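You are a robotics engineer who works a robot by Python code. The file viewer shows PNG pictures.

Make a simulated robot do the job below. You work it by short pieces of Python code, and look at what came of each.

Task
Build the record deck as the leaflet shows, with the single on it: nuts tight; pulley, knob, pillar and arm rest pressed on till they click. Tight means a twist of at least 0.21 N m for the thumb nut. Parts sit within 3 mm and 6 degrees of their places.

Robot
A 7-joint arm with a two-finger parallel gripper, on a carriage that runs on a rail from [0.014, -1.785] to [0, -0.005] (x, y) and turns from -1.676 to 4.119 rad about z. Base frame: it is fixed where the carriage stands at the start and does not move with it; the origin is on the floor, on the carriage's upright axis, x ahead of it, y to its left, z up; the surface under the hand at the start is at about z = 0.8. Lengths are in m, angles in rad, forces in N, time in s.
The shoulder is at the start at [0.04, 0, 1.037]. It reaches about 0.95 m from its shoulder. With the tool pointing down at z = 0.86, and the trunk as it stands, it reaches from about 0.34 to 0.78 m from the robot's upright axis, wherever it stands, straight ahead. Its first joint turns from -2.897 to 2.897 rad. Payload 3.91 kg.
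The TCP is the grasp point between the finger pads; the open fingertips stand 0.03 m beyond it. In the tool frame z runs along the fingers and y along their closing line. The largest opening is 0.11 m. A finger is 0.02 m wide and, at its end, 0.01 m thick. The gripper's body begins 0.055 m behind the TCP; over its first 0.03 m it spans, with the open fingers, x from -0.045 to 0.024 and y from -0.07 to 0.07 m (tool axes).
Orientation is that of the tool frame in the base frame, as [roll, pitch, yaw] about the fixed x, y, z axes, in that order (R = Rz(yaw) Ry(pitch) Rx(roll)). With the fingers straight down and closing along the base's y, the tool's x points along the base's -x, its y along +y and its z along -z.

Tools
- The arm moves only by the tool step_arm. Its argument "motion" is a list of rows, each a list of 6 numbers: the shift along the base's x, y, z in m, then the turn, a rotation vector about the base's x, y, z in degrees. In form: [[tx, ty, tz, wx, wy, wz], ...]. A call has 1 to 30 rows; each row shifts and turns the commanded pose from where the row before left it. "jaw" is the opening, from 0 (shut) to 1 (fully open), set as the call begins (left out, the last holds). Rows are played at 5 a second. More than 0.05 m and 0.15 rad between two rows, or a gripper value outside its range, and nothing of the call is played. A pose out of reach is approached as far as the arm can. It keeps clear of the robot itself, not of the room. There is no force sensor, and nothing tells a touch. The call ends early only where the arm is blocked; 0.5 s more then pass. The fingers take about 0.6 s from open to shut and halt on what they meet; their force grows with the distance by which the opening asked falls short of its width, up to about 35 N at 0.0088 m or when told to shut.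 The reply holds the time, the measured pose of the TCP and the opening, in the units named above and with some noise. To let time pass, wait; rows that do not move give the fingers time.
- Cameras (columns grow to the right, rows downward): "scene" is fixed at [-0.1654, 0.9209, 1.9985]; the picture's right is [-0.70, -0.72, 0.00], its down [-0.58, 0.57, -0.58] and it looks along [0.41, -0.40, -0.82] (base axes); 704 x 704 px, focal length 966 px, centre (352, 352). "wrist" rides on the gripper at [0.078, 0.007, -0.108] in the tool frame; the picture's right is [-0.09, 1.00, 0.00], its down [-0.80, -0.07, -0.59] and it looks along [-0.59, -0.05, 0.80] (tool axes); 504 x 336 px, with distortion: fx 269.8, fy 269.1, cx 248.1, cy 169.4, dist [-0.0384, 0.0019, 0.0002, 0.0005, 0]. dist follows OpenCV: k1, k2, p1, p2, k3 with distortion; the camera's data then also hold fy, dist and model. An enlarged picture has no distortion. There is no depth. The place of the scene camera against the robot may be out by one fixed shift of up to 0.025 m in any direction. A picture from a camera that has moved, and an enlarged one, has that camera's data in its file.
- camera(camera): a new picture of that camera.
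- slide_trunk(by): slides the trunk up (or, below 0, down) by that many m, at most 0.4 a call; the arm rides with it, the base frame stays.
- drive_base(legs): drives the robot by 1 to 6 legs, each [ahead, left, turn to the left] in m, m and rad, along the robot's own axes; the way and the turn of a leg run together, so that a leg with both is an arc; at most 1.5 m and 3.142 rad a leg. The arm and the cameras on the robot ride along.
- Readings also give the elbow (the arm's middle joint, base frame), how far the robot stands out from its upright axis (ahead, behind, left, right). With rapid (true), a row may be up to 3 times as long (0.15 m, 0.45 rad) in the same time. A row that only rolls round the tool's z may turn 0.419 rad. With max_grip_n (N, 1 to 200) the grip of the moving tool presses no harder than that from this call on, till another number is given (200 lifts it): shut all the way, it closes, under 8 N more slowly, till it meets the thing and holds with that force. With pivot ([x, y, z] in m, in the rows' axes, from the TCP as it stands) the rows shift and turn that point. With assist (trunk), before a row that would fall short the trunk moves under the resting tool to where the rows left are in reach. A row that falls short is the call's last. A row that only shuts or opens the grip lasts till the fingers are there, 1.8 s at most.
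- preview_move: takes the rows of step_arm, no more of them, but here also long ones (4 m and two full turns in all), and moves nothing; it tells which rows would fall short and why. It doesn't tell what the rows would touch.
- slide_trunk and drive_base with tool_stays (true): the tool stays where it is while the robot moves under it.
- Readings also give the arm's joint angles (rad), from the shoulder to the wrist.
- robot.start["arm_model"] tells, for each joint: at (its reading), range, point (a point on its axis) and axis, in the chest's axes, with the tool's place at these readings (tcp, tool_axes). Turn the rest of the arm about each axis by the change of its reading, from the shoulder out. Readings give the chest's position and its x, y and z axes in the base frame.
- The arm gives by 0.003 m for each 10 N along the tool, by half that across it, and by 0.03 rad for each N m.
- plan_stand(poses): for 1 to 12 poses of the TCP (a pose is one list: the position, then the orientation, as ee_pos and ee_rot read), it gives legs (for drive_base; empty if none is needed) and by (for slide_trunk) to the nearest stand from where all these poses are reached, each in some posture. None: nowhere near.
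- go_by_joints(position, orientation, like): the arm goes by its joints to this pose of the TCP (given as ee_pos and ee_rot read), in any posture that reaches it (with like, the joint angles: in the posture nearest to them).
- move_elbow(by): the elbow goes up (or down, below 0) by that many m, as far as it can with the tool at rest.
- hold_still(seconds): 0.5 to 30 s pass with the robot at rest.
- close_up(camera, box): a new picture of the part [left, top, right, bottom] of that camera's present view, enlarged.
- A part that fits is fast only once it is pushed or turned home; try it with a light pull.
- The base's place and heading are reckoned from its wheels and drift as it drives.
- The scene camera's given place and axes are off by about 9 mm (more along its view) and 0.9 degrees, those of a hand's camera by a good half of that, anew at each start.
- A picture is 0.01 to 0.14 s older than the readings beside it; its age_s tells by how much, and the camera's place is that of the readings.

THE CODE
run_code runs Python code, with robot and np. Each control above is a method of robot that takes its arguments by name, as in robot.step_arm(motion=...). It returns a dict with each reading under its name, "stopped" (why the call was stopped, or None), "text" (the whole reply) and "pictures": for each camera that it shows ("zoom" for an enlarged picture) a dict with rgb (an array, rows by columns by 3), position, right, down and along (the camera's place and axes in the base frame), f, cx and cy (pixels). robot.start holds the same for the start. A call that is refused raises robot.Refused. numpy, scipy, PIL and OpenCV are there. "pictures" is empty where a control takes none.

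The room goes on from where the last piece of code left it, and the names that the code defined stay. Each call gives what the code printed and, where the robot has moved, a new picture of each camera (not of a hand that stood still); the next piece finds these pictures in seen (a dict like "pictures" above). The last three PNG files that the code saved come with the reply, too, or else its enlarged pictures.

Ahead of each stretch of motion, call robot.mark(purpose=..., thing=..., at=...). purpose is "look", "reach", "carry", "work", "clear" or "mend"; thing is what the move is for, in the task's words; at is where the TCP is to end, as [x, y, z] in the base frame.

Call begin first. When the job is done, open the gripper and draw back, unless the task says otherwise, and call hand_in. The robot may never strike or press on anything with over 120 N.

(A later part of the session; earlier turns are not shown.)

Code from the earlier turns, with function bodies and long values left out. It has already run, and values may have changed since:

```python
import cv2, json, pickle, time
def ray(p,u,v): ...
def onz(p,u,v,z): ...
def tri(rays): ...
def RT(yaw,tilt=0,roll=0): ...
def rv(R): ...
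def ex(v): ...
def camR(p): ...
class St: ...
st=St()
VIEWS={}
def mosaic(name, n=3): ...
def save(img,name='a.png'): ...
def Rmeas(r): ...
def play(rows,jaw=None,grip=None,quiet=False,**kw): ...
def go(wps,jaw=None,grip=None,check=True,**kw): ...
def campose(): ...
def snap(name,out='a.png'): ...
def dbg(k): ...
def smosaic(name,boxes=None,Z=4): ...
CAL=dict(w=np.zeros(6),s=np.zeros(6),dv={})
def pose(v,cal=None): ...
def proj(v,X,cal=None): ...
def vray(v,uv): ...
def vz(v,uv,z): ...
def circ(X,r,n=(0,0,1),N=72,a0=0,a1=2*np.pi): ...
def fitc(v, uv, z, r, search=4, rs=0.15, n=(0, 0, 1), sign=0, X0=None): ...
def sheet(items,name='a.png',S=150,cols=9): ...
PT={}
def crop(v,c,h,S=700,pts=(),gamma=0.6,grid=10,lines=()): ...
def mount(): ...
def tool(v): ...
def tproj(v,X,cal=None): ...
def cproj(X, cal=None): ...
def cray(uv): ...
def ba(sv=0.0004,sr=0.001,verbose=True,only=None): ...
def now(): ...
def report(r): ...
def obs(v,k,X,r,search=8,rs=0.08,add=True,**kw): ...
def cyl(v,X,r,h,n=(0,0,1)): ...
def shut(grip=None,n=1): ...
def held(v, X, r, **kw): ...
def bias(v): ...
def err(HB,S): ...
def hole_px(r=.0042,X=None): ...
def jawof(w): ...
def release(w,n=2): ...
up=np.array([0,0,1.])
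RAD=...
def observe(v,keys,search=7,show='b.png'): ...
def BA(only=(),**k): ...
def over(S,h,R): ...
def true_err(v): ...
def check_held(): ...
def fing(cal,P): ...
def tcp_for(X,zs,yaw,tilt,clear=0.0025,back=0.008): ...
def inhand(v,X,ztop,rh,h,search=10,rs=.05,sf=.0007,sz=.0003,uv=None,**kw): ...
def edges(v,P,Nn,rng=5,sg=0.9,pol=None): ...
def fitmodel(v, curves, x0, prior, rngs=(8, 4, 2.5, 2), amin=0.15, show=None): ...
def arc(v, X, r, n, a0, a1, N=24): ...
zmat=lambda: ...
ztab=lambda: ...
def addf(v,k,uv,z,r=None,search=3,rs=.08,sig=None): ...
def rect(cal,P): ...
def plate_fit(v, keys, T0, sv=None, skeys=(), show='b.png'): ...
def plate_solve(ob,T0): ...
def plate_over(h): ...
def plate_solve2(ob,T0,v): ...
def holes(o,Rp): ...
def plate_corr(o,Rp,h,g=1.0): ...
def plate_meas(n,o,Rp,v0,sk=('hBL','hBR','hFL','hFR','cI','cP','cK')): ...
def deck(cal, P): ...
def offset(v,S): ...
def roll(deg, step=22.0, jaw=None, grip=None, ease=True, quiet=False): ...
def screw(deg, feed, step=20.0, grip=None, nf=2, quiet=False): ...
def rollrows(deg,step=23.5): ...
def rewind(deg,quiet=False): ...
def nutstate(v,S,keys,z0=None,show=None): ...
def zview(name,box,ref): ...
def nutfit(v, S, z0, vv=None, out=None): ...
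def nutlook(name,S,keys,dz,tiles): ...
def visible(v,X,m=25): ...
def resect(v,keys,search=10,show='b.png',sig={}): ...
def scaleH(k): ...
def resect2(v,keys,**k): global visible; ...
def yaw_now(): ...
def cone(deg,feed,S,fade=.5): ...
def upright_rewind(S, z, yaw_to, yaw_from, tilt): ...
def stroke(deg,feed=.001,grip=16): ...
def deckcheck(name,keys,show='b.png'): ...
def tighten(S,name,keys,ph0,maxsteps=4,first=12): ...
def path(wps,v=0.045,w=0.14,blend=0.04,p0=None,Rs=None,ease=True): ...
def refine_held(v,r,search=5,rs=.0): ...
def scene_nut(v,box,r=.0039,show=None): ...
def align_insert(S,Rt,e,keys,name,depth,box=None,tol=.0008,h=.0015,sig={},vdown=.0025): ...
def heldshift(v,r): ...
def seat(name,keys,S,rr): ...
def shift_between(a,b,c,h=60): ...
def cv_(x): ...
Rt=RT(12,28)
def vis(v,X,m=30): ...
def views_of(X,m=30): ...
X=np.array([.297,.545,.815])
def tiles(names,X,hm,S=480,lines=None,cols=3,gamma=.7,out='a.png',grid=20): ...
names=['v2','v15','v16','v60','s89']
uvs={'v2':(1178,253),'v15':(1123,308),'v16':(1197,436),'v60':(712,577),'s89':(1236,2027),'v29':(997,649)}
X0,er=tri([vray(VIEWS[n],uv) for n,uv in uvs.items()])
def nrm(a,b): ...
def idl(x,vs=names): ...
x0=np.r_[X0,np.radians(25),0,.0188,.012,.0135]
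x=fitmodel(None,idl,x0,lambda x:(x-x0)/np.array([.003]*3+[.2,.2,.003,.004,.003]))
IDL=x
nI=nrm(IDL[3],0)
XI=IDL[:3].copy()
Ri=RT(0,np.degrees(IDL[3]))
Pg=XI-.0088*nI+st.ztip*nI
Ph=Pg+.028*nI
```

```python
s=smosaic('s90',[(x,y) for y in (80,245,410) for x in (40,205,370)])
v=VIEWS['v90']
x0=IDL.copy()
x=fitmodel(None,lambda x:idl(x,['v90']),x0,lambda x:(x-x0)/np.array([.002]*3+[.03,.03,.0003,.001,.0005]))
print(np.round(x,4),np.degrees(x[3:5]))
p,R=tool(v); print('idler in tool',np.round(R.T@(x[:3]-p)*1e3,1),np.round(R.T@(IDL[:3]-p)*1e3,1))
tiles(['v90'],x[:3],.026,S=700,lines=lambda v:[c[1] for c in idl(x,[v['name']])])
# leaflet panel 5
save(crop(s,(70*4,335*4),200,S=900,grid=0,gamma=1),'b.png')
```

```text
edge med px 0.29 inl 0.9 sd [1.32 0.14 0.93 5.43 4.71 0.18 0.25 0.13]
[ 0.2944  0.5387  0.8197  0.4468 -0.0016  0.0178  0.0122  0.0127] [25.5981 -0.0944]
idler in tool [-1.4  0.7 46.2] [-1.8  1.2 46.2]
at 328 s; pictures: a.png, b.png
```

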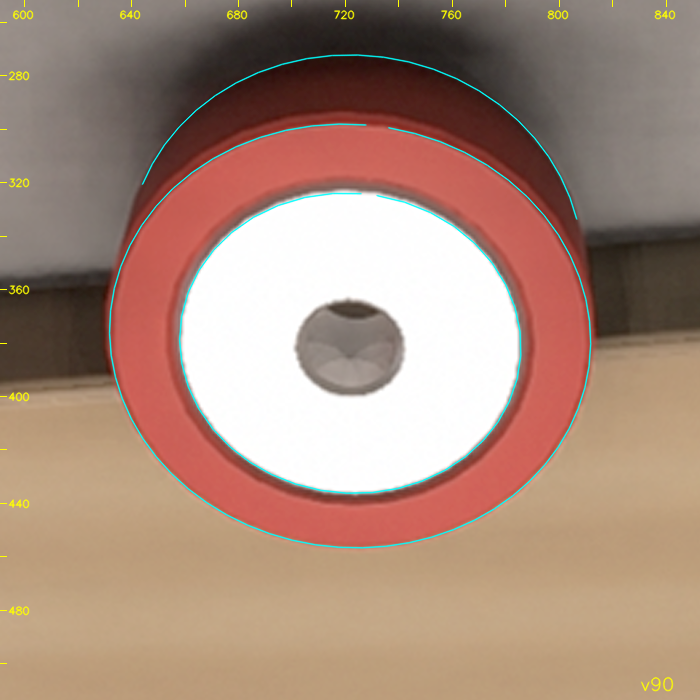

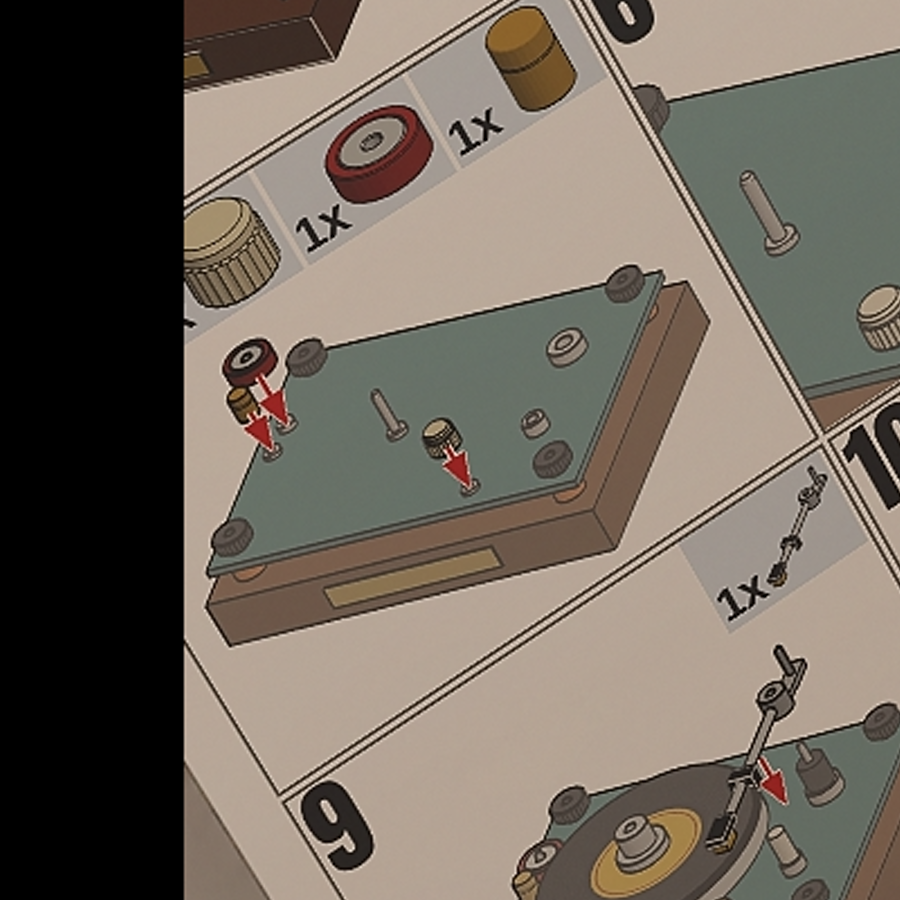

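```python
Ri=RT(0,26.6)
tgt=st.p+R@np.array([-.0015,.0008,.0462-.0188])
r=go([(tgt,Ri)],v=.009)
v=snap('v91',None)
x0=x.copy(); x1=fitmodel(None,lambda x:idl(x,['v91']),x0,lambda x:(x-x0)/np.array([.001]*3+[.03,.03,.00005,.001,.00005]))
p,R=tool(v); print('idler in tool',np.round(R.T@(x1[:3]-p)*1e3,1),np.degrees(x1[3:5]))
r=shut(15)
v=snap('v92')
```

```text
t 328.9 cmd [0.2871 0.54   0.838 ] cam-cmd [-1.7  0.2 -1.7] ee-cmd [-4.2 -0.  -0.6] rot [ 1.6 -3.5 -3.7] gap 0.0519 q [-1.738, 0.923, -0.646, 1.637, 0.086, 0.578, 1.278] chest 1.0369
edge med px 0.26 inl 0.88 sd [0.62 0.08 0.38 4.31 3.66 0.09 0.18 0.06]
idler in tool [-1.  -1.1 20.7] [26.957 -0.151]
t 330.2 cmd [0.2871 0.54   0.838 ] cam-cmd [-1.9  0.  -1.7] ee-cmd [-4.3 -0.2 -0.6] rot [ 0.7 -3.3 -3.9] gap 0.0349 q [-1.738, 0.923, -0.646, 1.637, 0.086, 0.578, 1.278] chest 1.0369
at 330 s; pictures: scene, wrist, a.png
```

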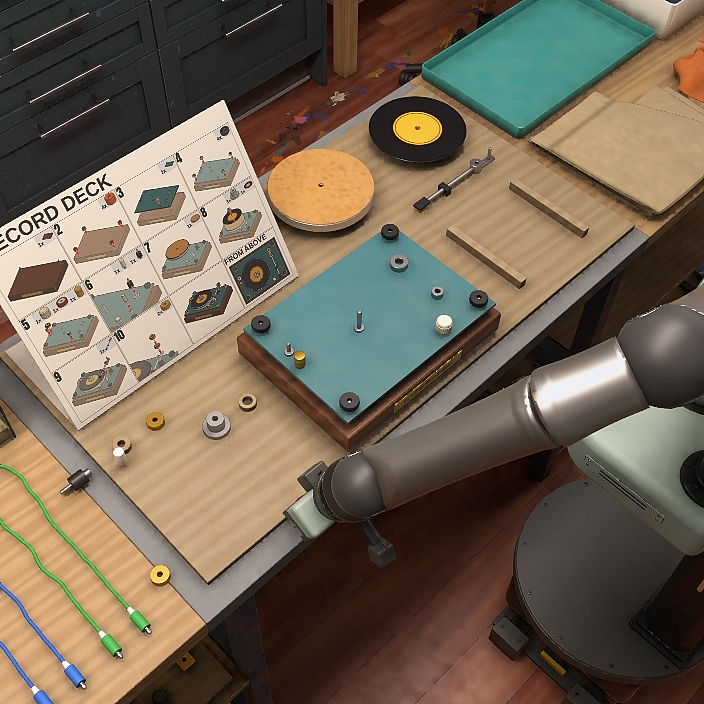

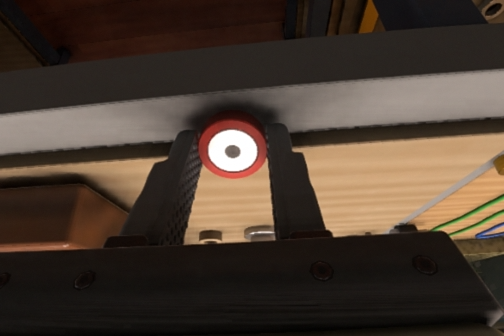

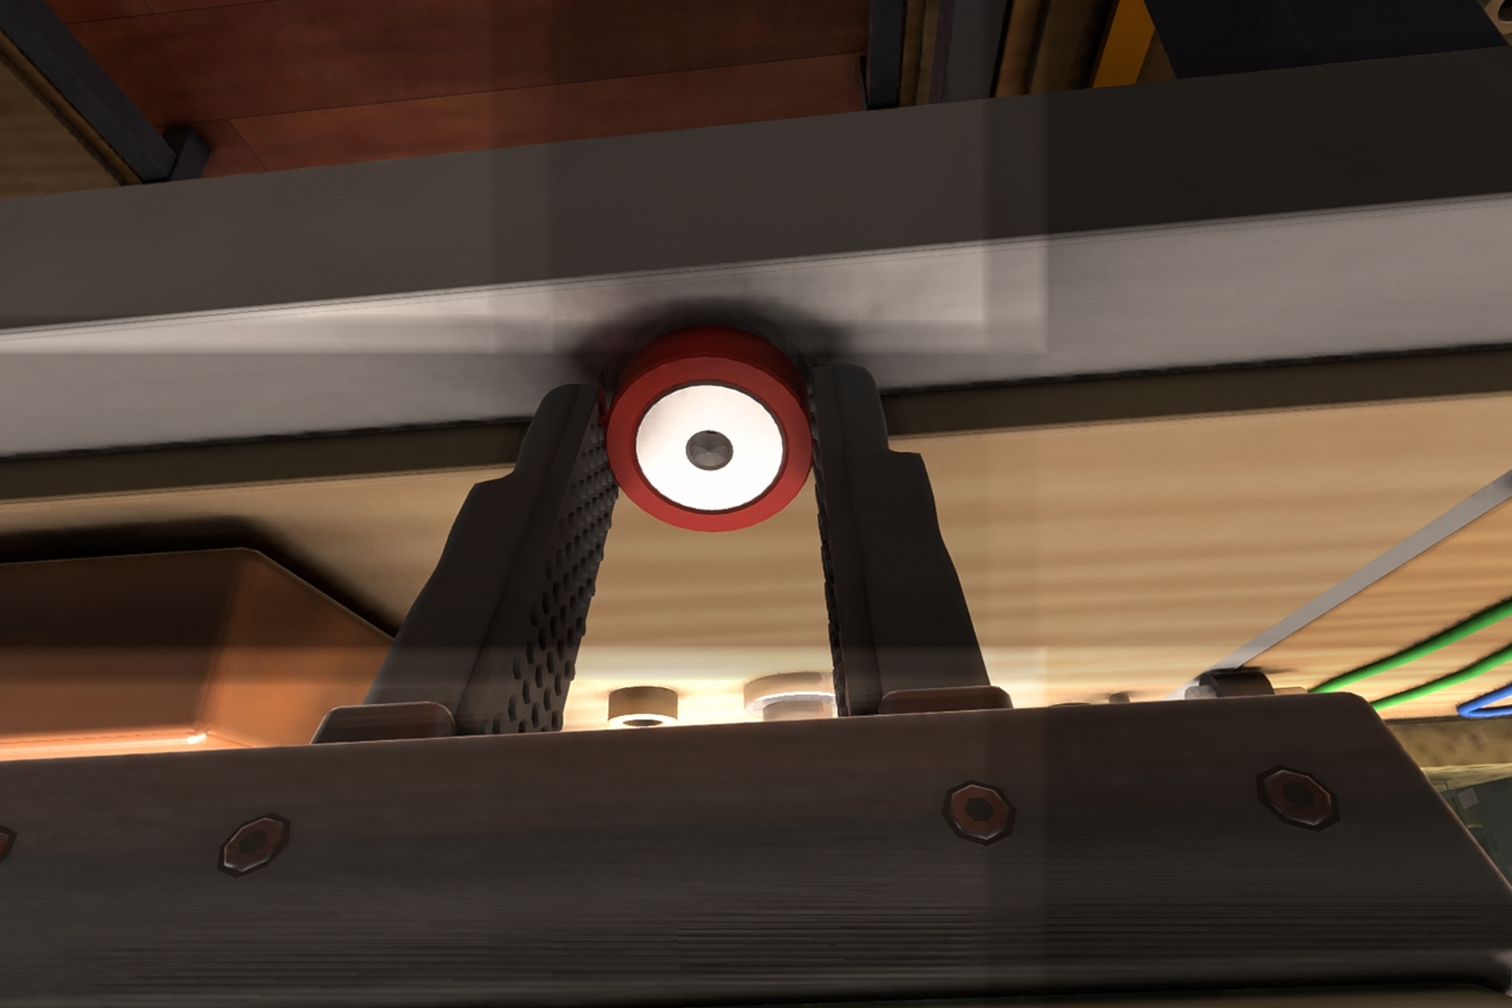

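```python
v=VIEWS['v92']
x0=np.r_[.5*(IDL[:3]+x1[:3]),np.radians(26.6),0,.0178,.0122,.0127]
x2=fitmodel(None,lambda x:idl(x,['v92']),x0,lambda x:(x-x0)/np.array([.0005,.003,.0005,.02,.02,.00005,.001,.00005]))
p,R=tool(v); print('idler in tool',np.round(R.T@(x2[:3]-p)*1e3,2),np.degrees(x2[3:5]),x2[5:])
st.H=R.T@(x2[:3]-p); st.n=R.T@nrm(np.radians(26.6),0); st.HB=st.H-.0125*st.n; print(st.H,st.n)
_=refine_held(v,.0127)
S=np.r_[PT['DcI'][:2],PT['DpinI'][2]]
Rt=RT(0,0)
Rt=ex(np.cross(Rt@st.n,up))@Rt
print(Rt@st.n, over(S,.012,Rt))
robot.mark(purpose='carry',thing='idler',at=list(over(S,-.0175,Rt)))
r=go([(st.p+.03*nI+.01*up,Ri,.02),(np.array([.32,.52,.965]),RT(0,16)),(over(S,.04,Rt),Rt,.035),(over(S,.012,Rt),Rt,.012)],blend=.03)
v=snap('v93'); it=resect(v,['PU','DcP','DcS','ringP','clamp','NBL','NFL','DcI']); d=offset(v,S); e=true_err(v); print(heldshift(v,.0127))
```

```text
edge med px 0.24 inl 0.91 sd [0.44 0.06 0.27 3.64 3.58 0.06 0.16 0.04]
idler in tool [-1.17 -0.62 20.88] [27.0586 -0.2303] [0.0178 0.013  0.0127]
[-0.0012 -0.0006  0.0209] [-0.0033 -0.0011 -1.    ]
held px [708.9174 450.5332] dH [ 0.02 -0.02 -0.  ]
[ 0. -0.  1.] [0.4673 0.4166 0.949 ]
t 333.3 cmd [0.4673 0.4166 0.949 ] cam-cmd [-1.7  0.5 -1.8] ee-cmd [-1.5  0.4 -2.1] rot [ 0.9 -6.8 -6.4] gap 0.0349 q [-1.065, 0.719, -0.443, 1.447, 0.325, 1.044, 0.562] chest 1.0364
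resect ['PU', 'DcP', 'DcS', 'ringP', 'clamp', 'NBL'] [-1.   -0.21 -0.02 -1.58  0.34  0.05] res [ 0.3  0.2  0.5 -2.7 -0.2  0.2  0.4  0.3 -1.3 -1.3 -0.5  3.1]
part - target mm [-2.52  0.11 10.18]
true-cmd mm [-2.52  0.11 -1.82]
held shift px [0.1 0.1]
[0.0535 0.0711]
at 333 s; pictures: scene, wrist, a.png, b.png
```

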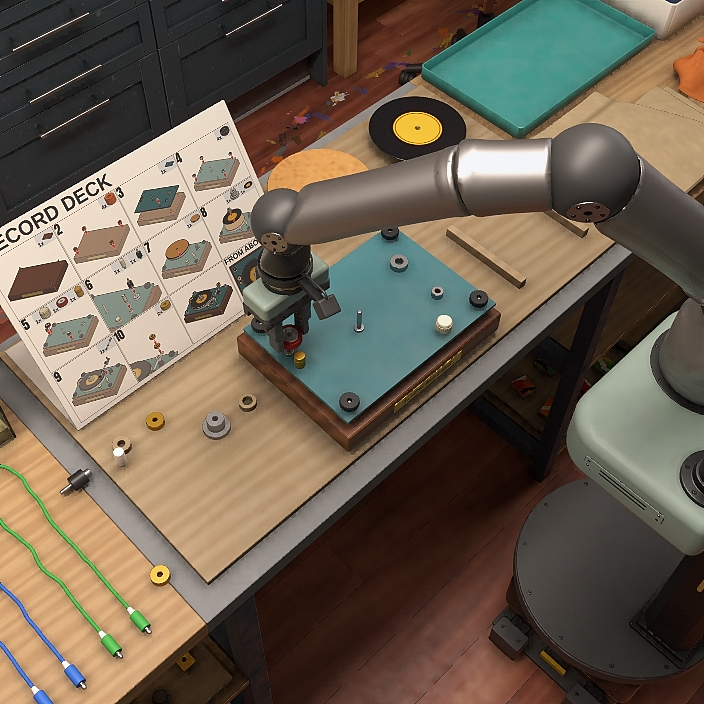

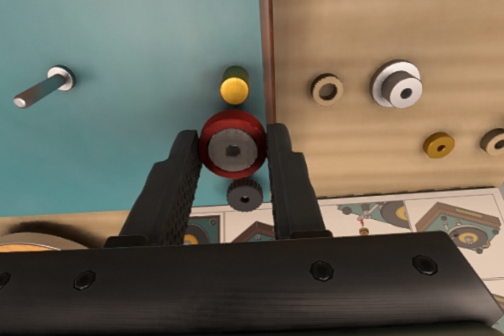

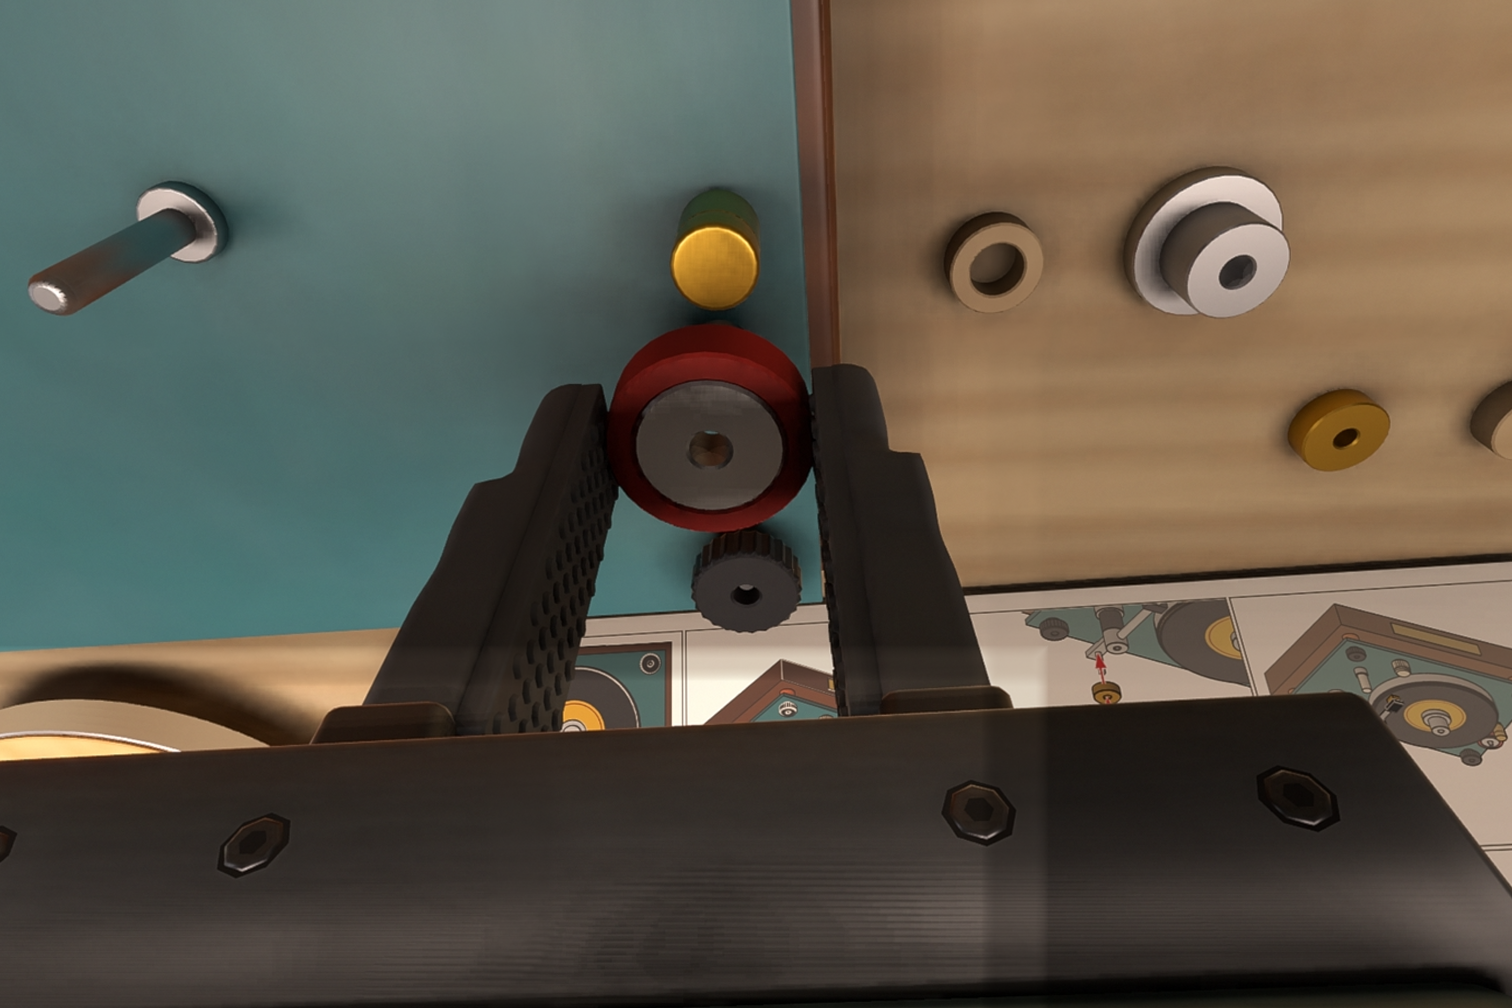

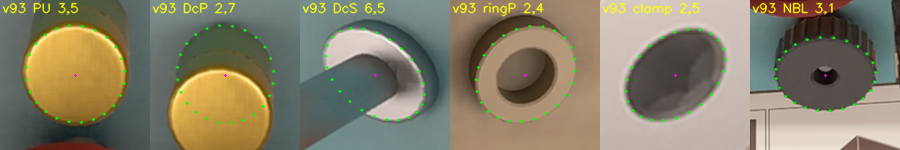

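```python
it=resect(v,['PU','DcS','ringP','clamp','cw1','Dspindle'],show='b.png'); d=offset(v,S); e=true_err(v)
s=smosaic('s93',[(210,260)])
p,R=tool(v); Xt=p+R@st.H; n=R@st.n
f=fitc(s,None,None,.0076,X0=PT['PU'],search=8,rs=.04); sh=f['uv']-proj(s,PT['PU']); print('scene shift at pulley',sh)
ls=[l+sh for l in cyl(s,Xt,.018,.0122,n)+[proj(s,circ(Xt,.0127,n))]+cyl(s,PT['PU'],.0076,.021)+cyl(s,S,.0028,.018)]
save(crop(s,proj(s,Xt)+[10,30],90,S=900,lines=ls,gamma=.6),'a.png')
```

```text
resect ['PU', 'DcS', 'ringP', 'clamp', 'cw1', 'Dspindle'] [-0.82 -0.37 -0.29 -0.72  0.74  0.75] res [ 0.1  0.  -2.3 -0.3  0.2  0.5 -1.2 -1.   0.5 -0.1  0.5  0.3]
part - target mm [-2.39  0.13  9.88]
true-cmd mm [-2.39  0.13 -2.12]
scene shift at pulley [-0.3036 -0.4881]
at 333 s; pictures: b.png, a.png
```

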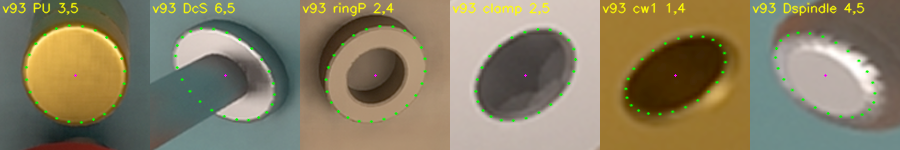

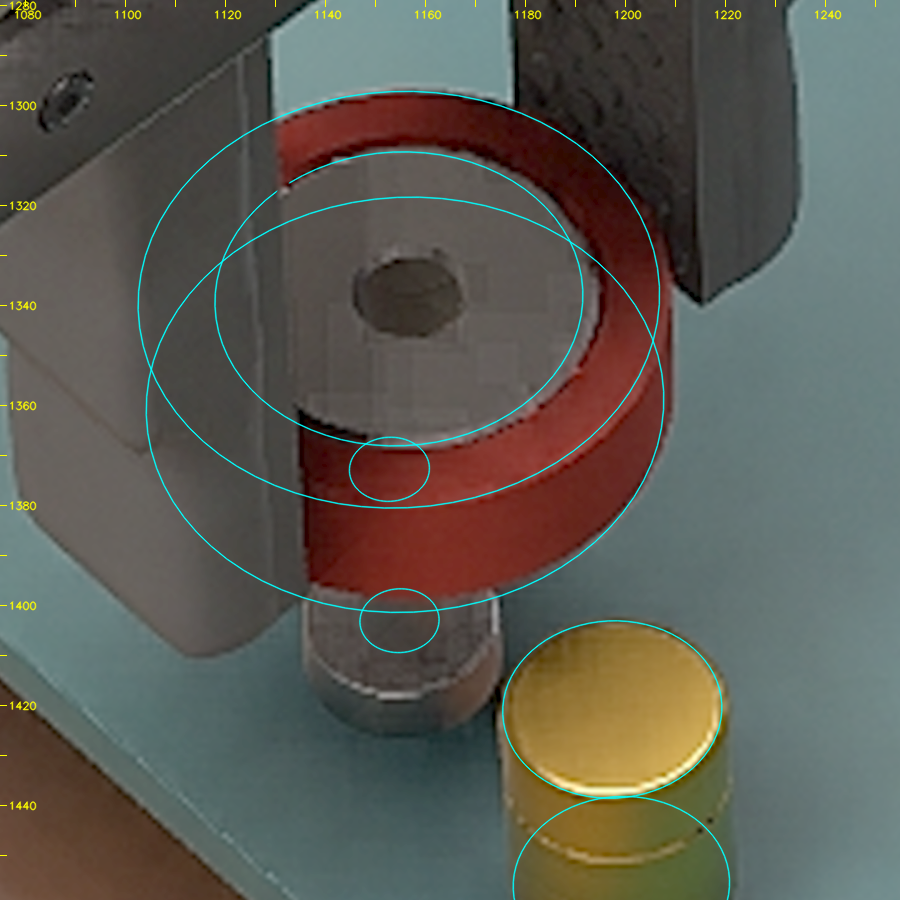

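```python
o,dd=cray(st.huv); st.H=st.H-.0006*dd; st.HB=st.H-.012*st.n
d=offset(v,S); e=true_err(v)
r=go([(over(S,.0025,Rt)-0.85*e,Rt)],v=.005)
v=snap('v94',None); it=resect(v,['PU','ringP','clamp','cw1','Dspindle'],show='b.png'); d=offset(v,S); e=true_err(v)
s=smosaic('s94',[(210,260)])
p,R=tool(v); Xt=p+R@st.H; n=R@st.n
ls=[l+sh for l in cyl(s,Xt,.018,.0115,n)+[proj(s,circ(Xt,.0127,n))]+cyl(s,PT['PU'],.0076,.021)+cyl(s,S,.0028,.018)]
save(crop(s,proj(s,Xt)+[10,30],90,S=700,lines=ls,gamma=.6),'a.png')
```

```text
part - target mm [-2.71  0.19 10.88]
true-cmd mm [-2.39  0.13 -2.12]
t 334.4 cmd [0.4696 0.4164 0.9403] cam-cmd [-1.4 -1.2 -0.8] ee-cmd [-2.3 -0.3 -1.1] rot [ 0.5 -5.9 -6.5] gap 0.0349 q [-1.058, 0.731, -0.438, 1.449, 0.328, 1.03, 0.557] chest 1.0364
resect ['PU', 'ringP', 'clamp', 'cw1'] [-0.96  0.8  -0.79  0.08  0.28  0.7 ] res [ 0.3 -0.1  0.2  0.7 -1.3 -1.   0.6 -0. ]
part - target mm [-0.21 -0.39  2.75]
true-cmd mm [-2.25 -0.29 -1.56]
at 334 s; pictures: scene, wrist, b.png, a.png
```

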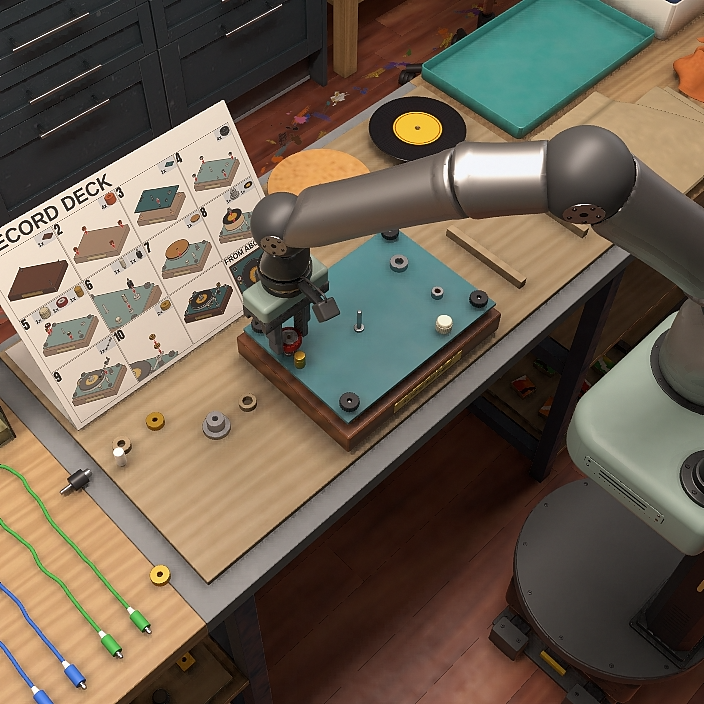

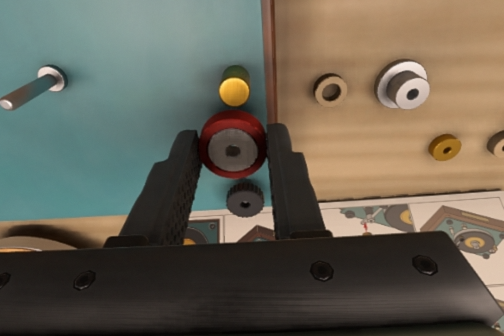

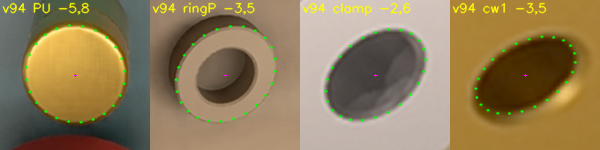

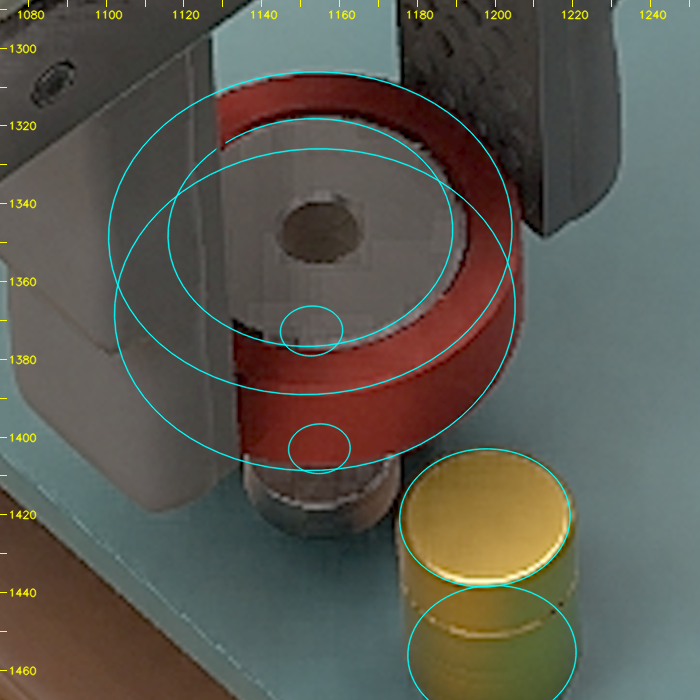

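```python
corr=np.array([.0005,.0005,0])
r=go([(st.p+corr,Rt),(st.p+corr-.0095*up,Rt)],v=.003,blend=.0005)
v=snap('v95',None); it=resect(v,['PU','ringP','clamp','cw1'],show=None); d=offset(v,S); e=true_err(v); hs=heldshift(v,.0127)
if np.linalg.norm(hs)<2.5 and d[2]<-.005:
    r=go([(st.p-(d[2]+.0178)*up,Rt)],v=.004)
    v=snap('v96'); it=resect(v,['PU','ringP','clamp','cw1'],show=None); d=offset(v,S); e=true_err(v); hs=heldshift(v,.0127)
```

```text
t 336.0 cmd [0.4701 0.4169 0.9308] cam-cmd [-2.  -1.  -1.2] ee-cmd [-1.9 -0.1 -0.7] rot [-0.3 -8.1 -8.1] gap 0.0349 q [-1.052, 0.744, -0.431, 1.454, 0.333, 1.011, 0.553] chest 1.0364
resect ['PU', 'ringP', 'clamp', 'cw1'] [-0.23  0.16 -0.51 -0.19  0.42  2.69] res [ 0.1  0.2  0.3  0.4 -1.2 -1.   0.5 -0.2]
part - target mm [ 0.5  -0.24 -6.9 ]
true-cmd mm [-2.03 -0.63 -1.7 ]
held shift px [0. 0.]
t 337.3 cmd [0.4701 0.4169 0.9199] cam-cmd [-2.6 -1.  -2.1] ee-cmd [-2.9 -0.9 -2. ] rot [ 0.1 -5.8 -8.8] gap 0.0349 q [-1.049, 0.757, -0.426, 1.463, 0.337, 0.99, 0.55] chest 1.0364
resect ['PU', 'ringP', 'clamp', 'cw1'] [ 0.44 -0.13  0.19 -0.02 -0.23  2.88] res [-0.   0.3  0.2  0.6 -1.  -1.1  0.8 -0. ]
part - target mm [  0.64  -0.51 -17.95]
true-cmd mm [-1.9  -0.9  -1.85]
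held shift px [0. 0.]
at 337 s; pictures: scene, wrist, a.png
```

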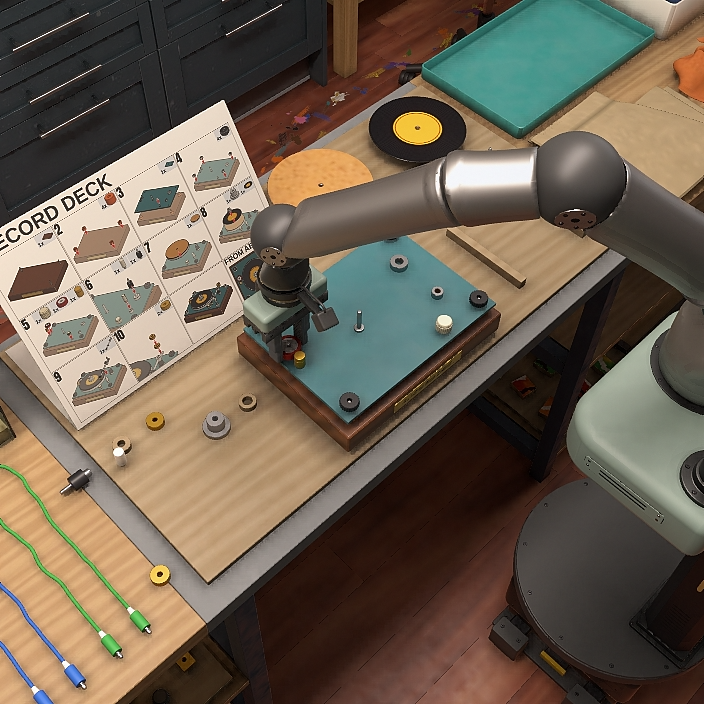

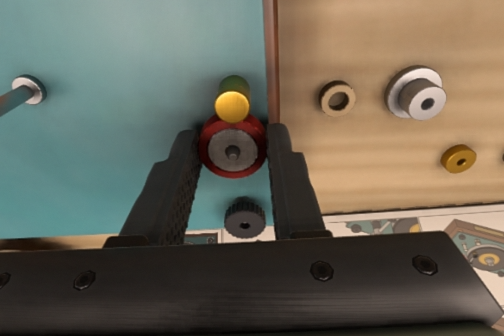

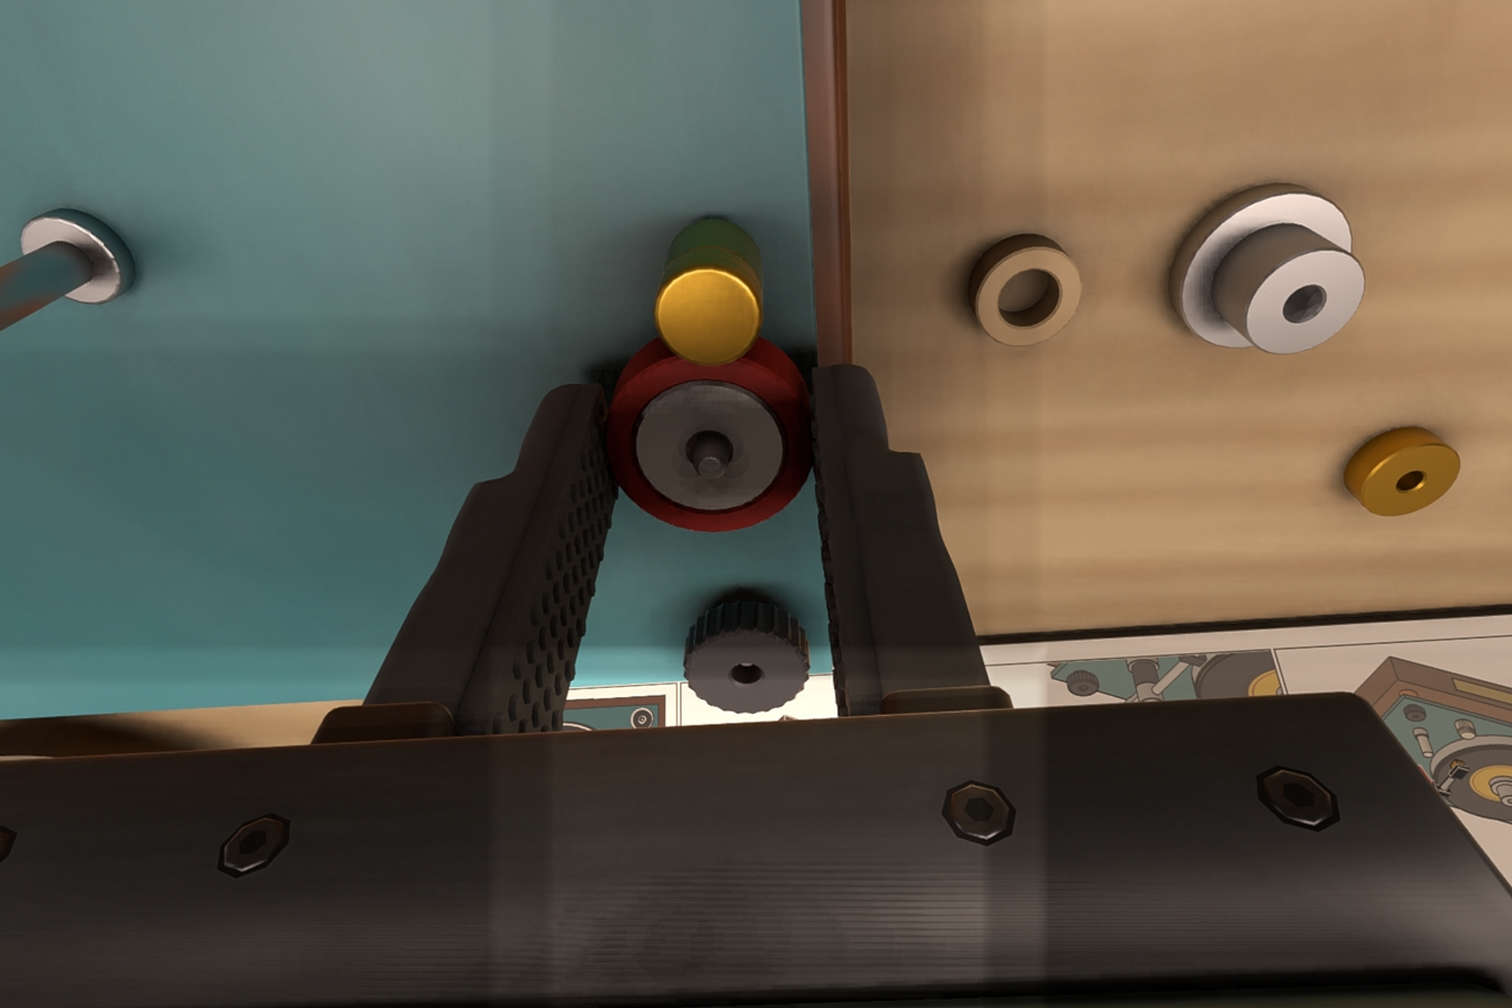

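```python
Xr=np.array([.5218,.6801,.833]); Xp=np.array([.547,.74,.813])
print('rest'); Lr=views_of(Xr,25)
print('pillar'); Lp=views_of(Xp,25)
```

```text
rest
v3 [612. 691.] 0.357 [0.286 0.543 1.063] True
tmp [1205.  456.] 0.381 [0.435 0.331 0.96 ] False
v9 [714. 677.] 0.241 [0.386 0.534 0.967] True
v13 [1126.  576.] 0.236 [0.465 0.489 0.96 ] True
v17 [148. 275.] 0.144 [0.434 0.593 0.906] True
v18 [ 99. 481.] 0.132 [0.433 0.592 0.876] True
v19 [1190.  405.] 0.39 [0.435 0.332 0.985] True
v20 [1216.  518.] 0.372 [0.434 0.333 0.934] True
v67 [796. 533.] 0.192 [0.431 0.558 0.951] False
v69 [654. 695.] 0.409 [0.538 0.314 1.015] True
v85 [1430.  363.] 0.373 [0.32  0.41  0.992] True
v86 [1454.  389.] 0.368 [0.322 0.409 0.98 ] True
v87 [1458.  411.] 0.365 [0.321 0.409 0.972] True
v88 [1461.  417.] 0.363 [0.322 0.409 0.968] True
v89 [1462.  420.] 0.364 [0.321 0.409 0.968] True
pillar
tmp [1184.  466.] 0.449 [0.435 0.331 0.96 ] False
v13 [1124.  634.] 0.302 [0.465 0.489 0.96 ] True
v17 [272. 378.] 0.208 [0.434 0.593 0.906] True
v18 [249. 509.] 0.197 [0.433 0.592 0.876] True
v19 [1171.  424.] 0.457 [0.435 0.332 0.985] True
v20 [1192.  518.] 0.439 [0.434 0.333 0.934] True
v49 [121. 702.] 0.341 [0.264 0.627 0.966] True
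v83 [240. 477.] 0.251 [0.339 0.645 0.917] True
v84 [203. 593.] 0.241 [0.337 0.645 0.885] False
v90 [1212.  648.] 0.44 [0.162 0.552 0.913] False
at 337 s; pictures: none, as the robot has not moved
```

```python
s=smosaic('s96',[(20,390)])
tiles(['v17','v18','v67','v9','v13','s96'],Xr,.028,out='a.png')
tiles(['v17','v18','v83','v84','v90','s96'],Xp,.04,out='b.png')
save(crop(VIEWS['s90'],(135*4,305*4),190,S=900,grid=0,gamma=.8),'c.png')
```

```text
at 337 s; pictures: a.png, b.png, c.png
```

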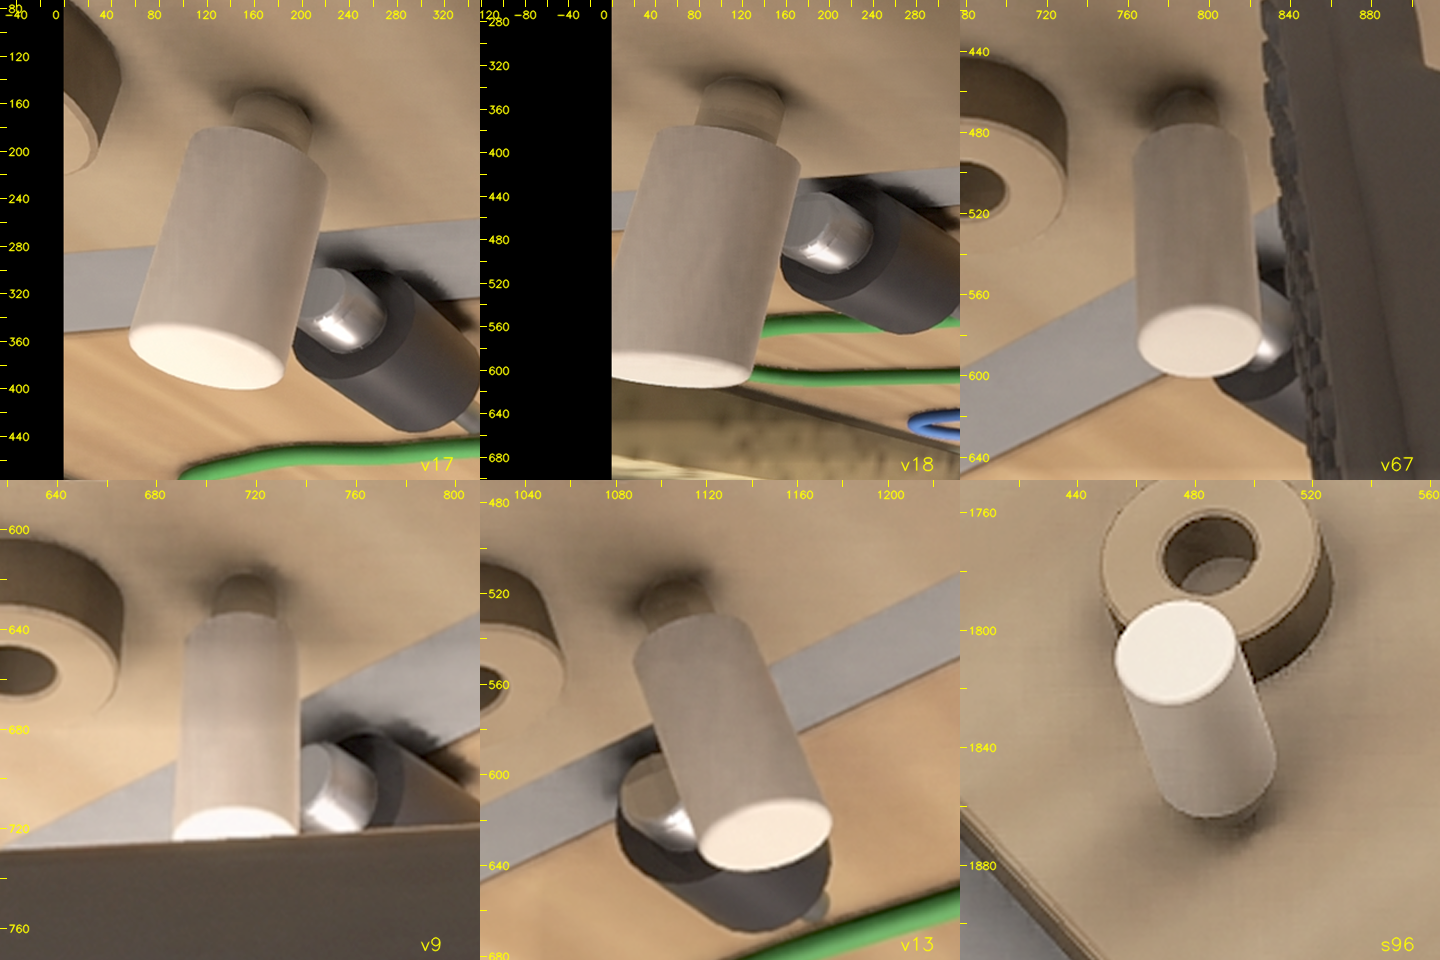

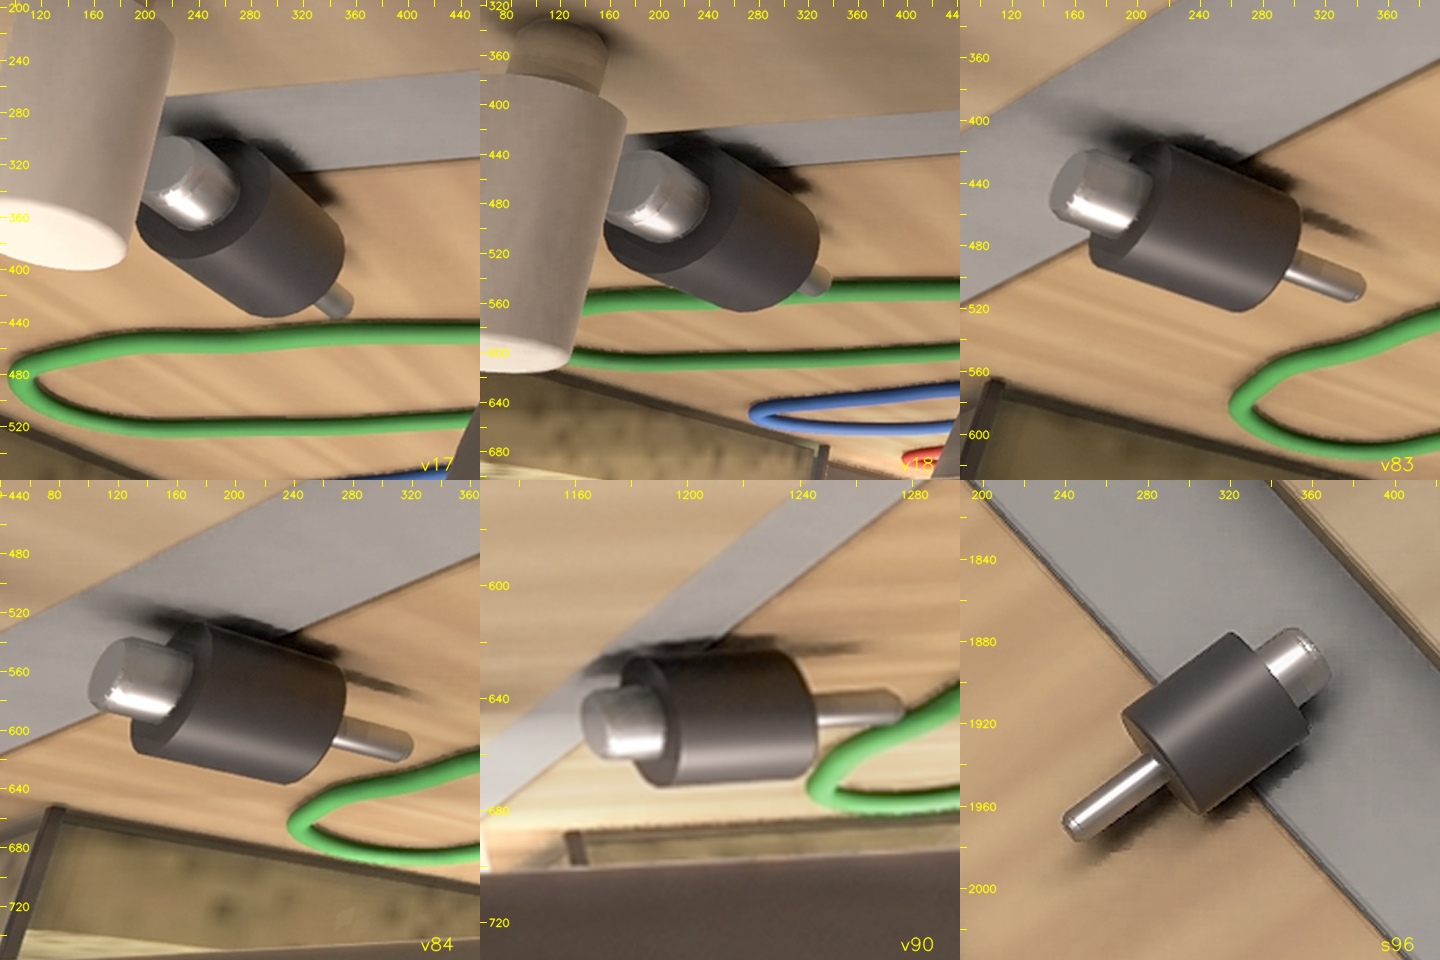

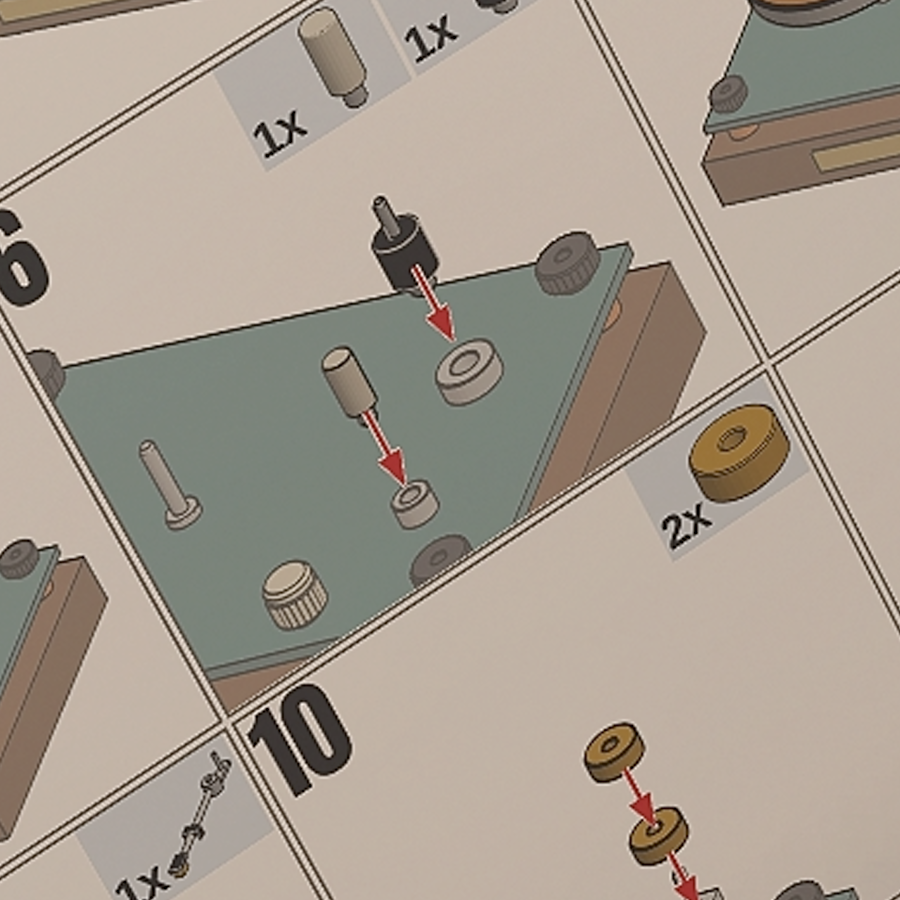

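```python
def sil(v,A,B,r,side,N=14,t0=.08,t1=.92):
    A=np.asarray(A);B=np.asarray(B); n=(B-A)/np.linalg.norm(B-A); o=pose(v)[0]; a=(o-A)-((o-A)@n)*n; D=np.linalg.norm(a); a/=D; b=np.cross(n,a)
    c=r/D; u=c*a+side*np.sqrt(1-c*c)*b
    return A+r*u+np.outer(np.linspace(t0,t1,N),B-A)
def restm(x,vs):
    T=x[:3]; r,L,rp=x[3:6]; out=[]
    for k in vs:
        v=VIEWS[k]
        if k not in('v9','v18'): out.append((v,arc(v,T,r-.0003,up,0,355,40)))
        out+=[(v,sil(v,T,T-L*up,r,sg)) for sg in (-1,1)]
        out.append((v,arc(v,T-L*up,r,up,-70,70,20)))
        if k in('v17','v18'): out+=[(v,sil(v,T-L*up,T-(L+.009)*up,rp,sg,6,.4,.8)) for sg in (-1,1)]
    return out
vs=['v17','v18','v9','v13','s96']
x0=np.r_[PT['rest'],.007,.026,.004]
xr=fitmodel(None,lambda x:restm(x,vs),x0,lambda x:(x-x0)/.002); print(np.round(xr,4), zmat())
tiles(vs,Xr,.028,out='a.png',lines=lambda v:[c[1] for c in restm(xr,[v['name']])])
pts={'thin':{'v17':(352,429),'v83':(342,507),'v84':(317,611),'s96':(243,970),'v90':(1276,646)},'thick':{'v83':(158,437),'v84':(114,557),'v90':(1168,648),'v17':(213,322)}}
for k,dd in pts.items():
    Y,er=tri([vray(VIEWS[n],uv) for n,uv in dd.items()]); print(k,Y,np.round(np.array(er)*1e3,1)); pts[k]=Y
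```

```text
edge med px 0.26 inl 0.81 sd [0.02 0.02 0.03 0.01 0.05 0.04]
[0.5218 0.6802 0.8489 0.007  0.0263 0.0039] 0.8132738798542491
thin [0.5458 0.7085 0.8767] [ 50.5  69.9  75.1 266.1  75.4]
thick [0.5455 0.7195 0.8117] [0.3 1.1 0.6 0.6]
at 337 s; pictures: a.png
```

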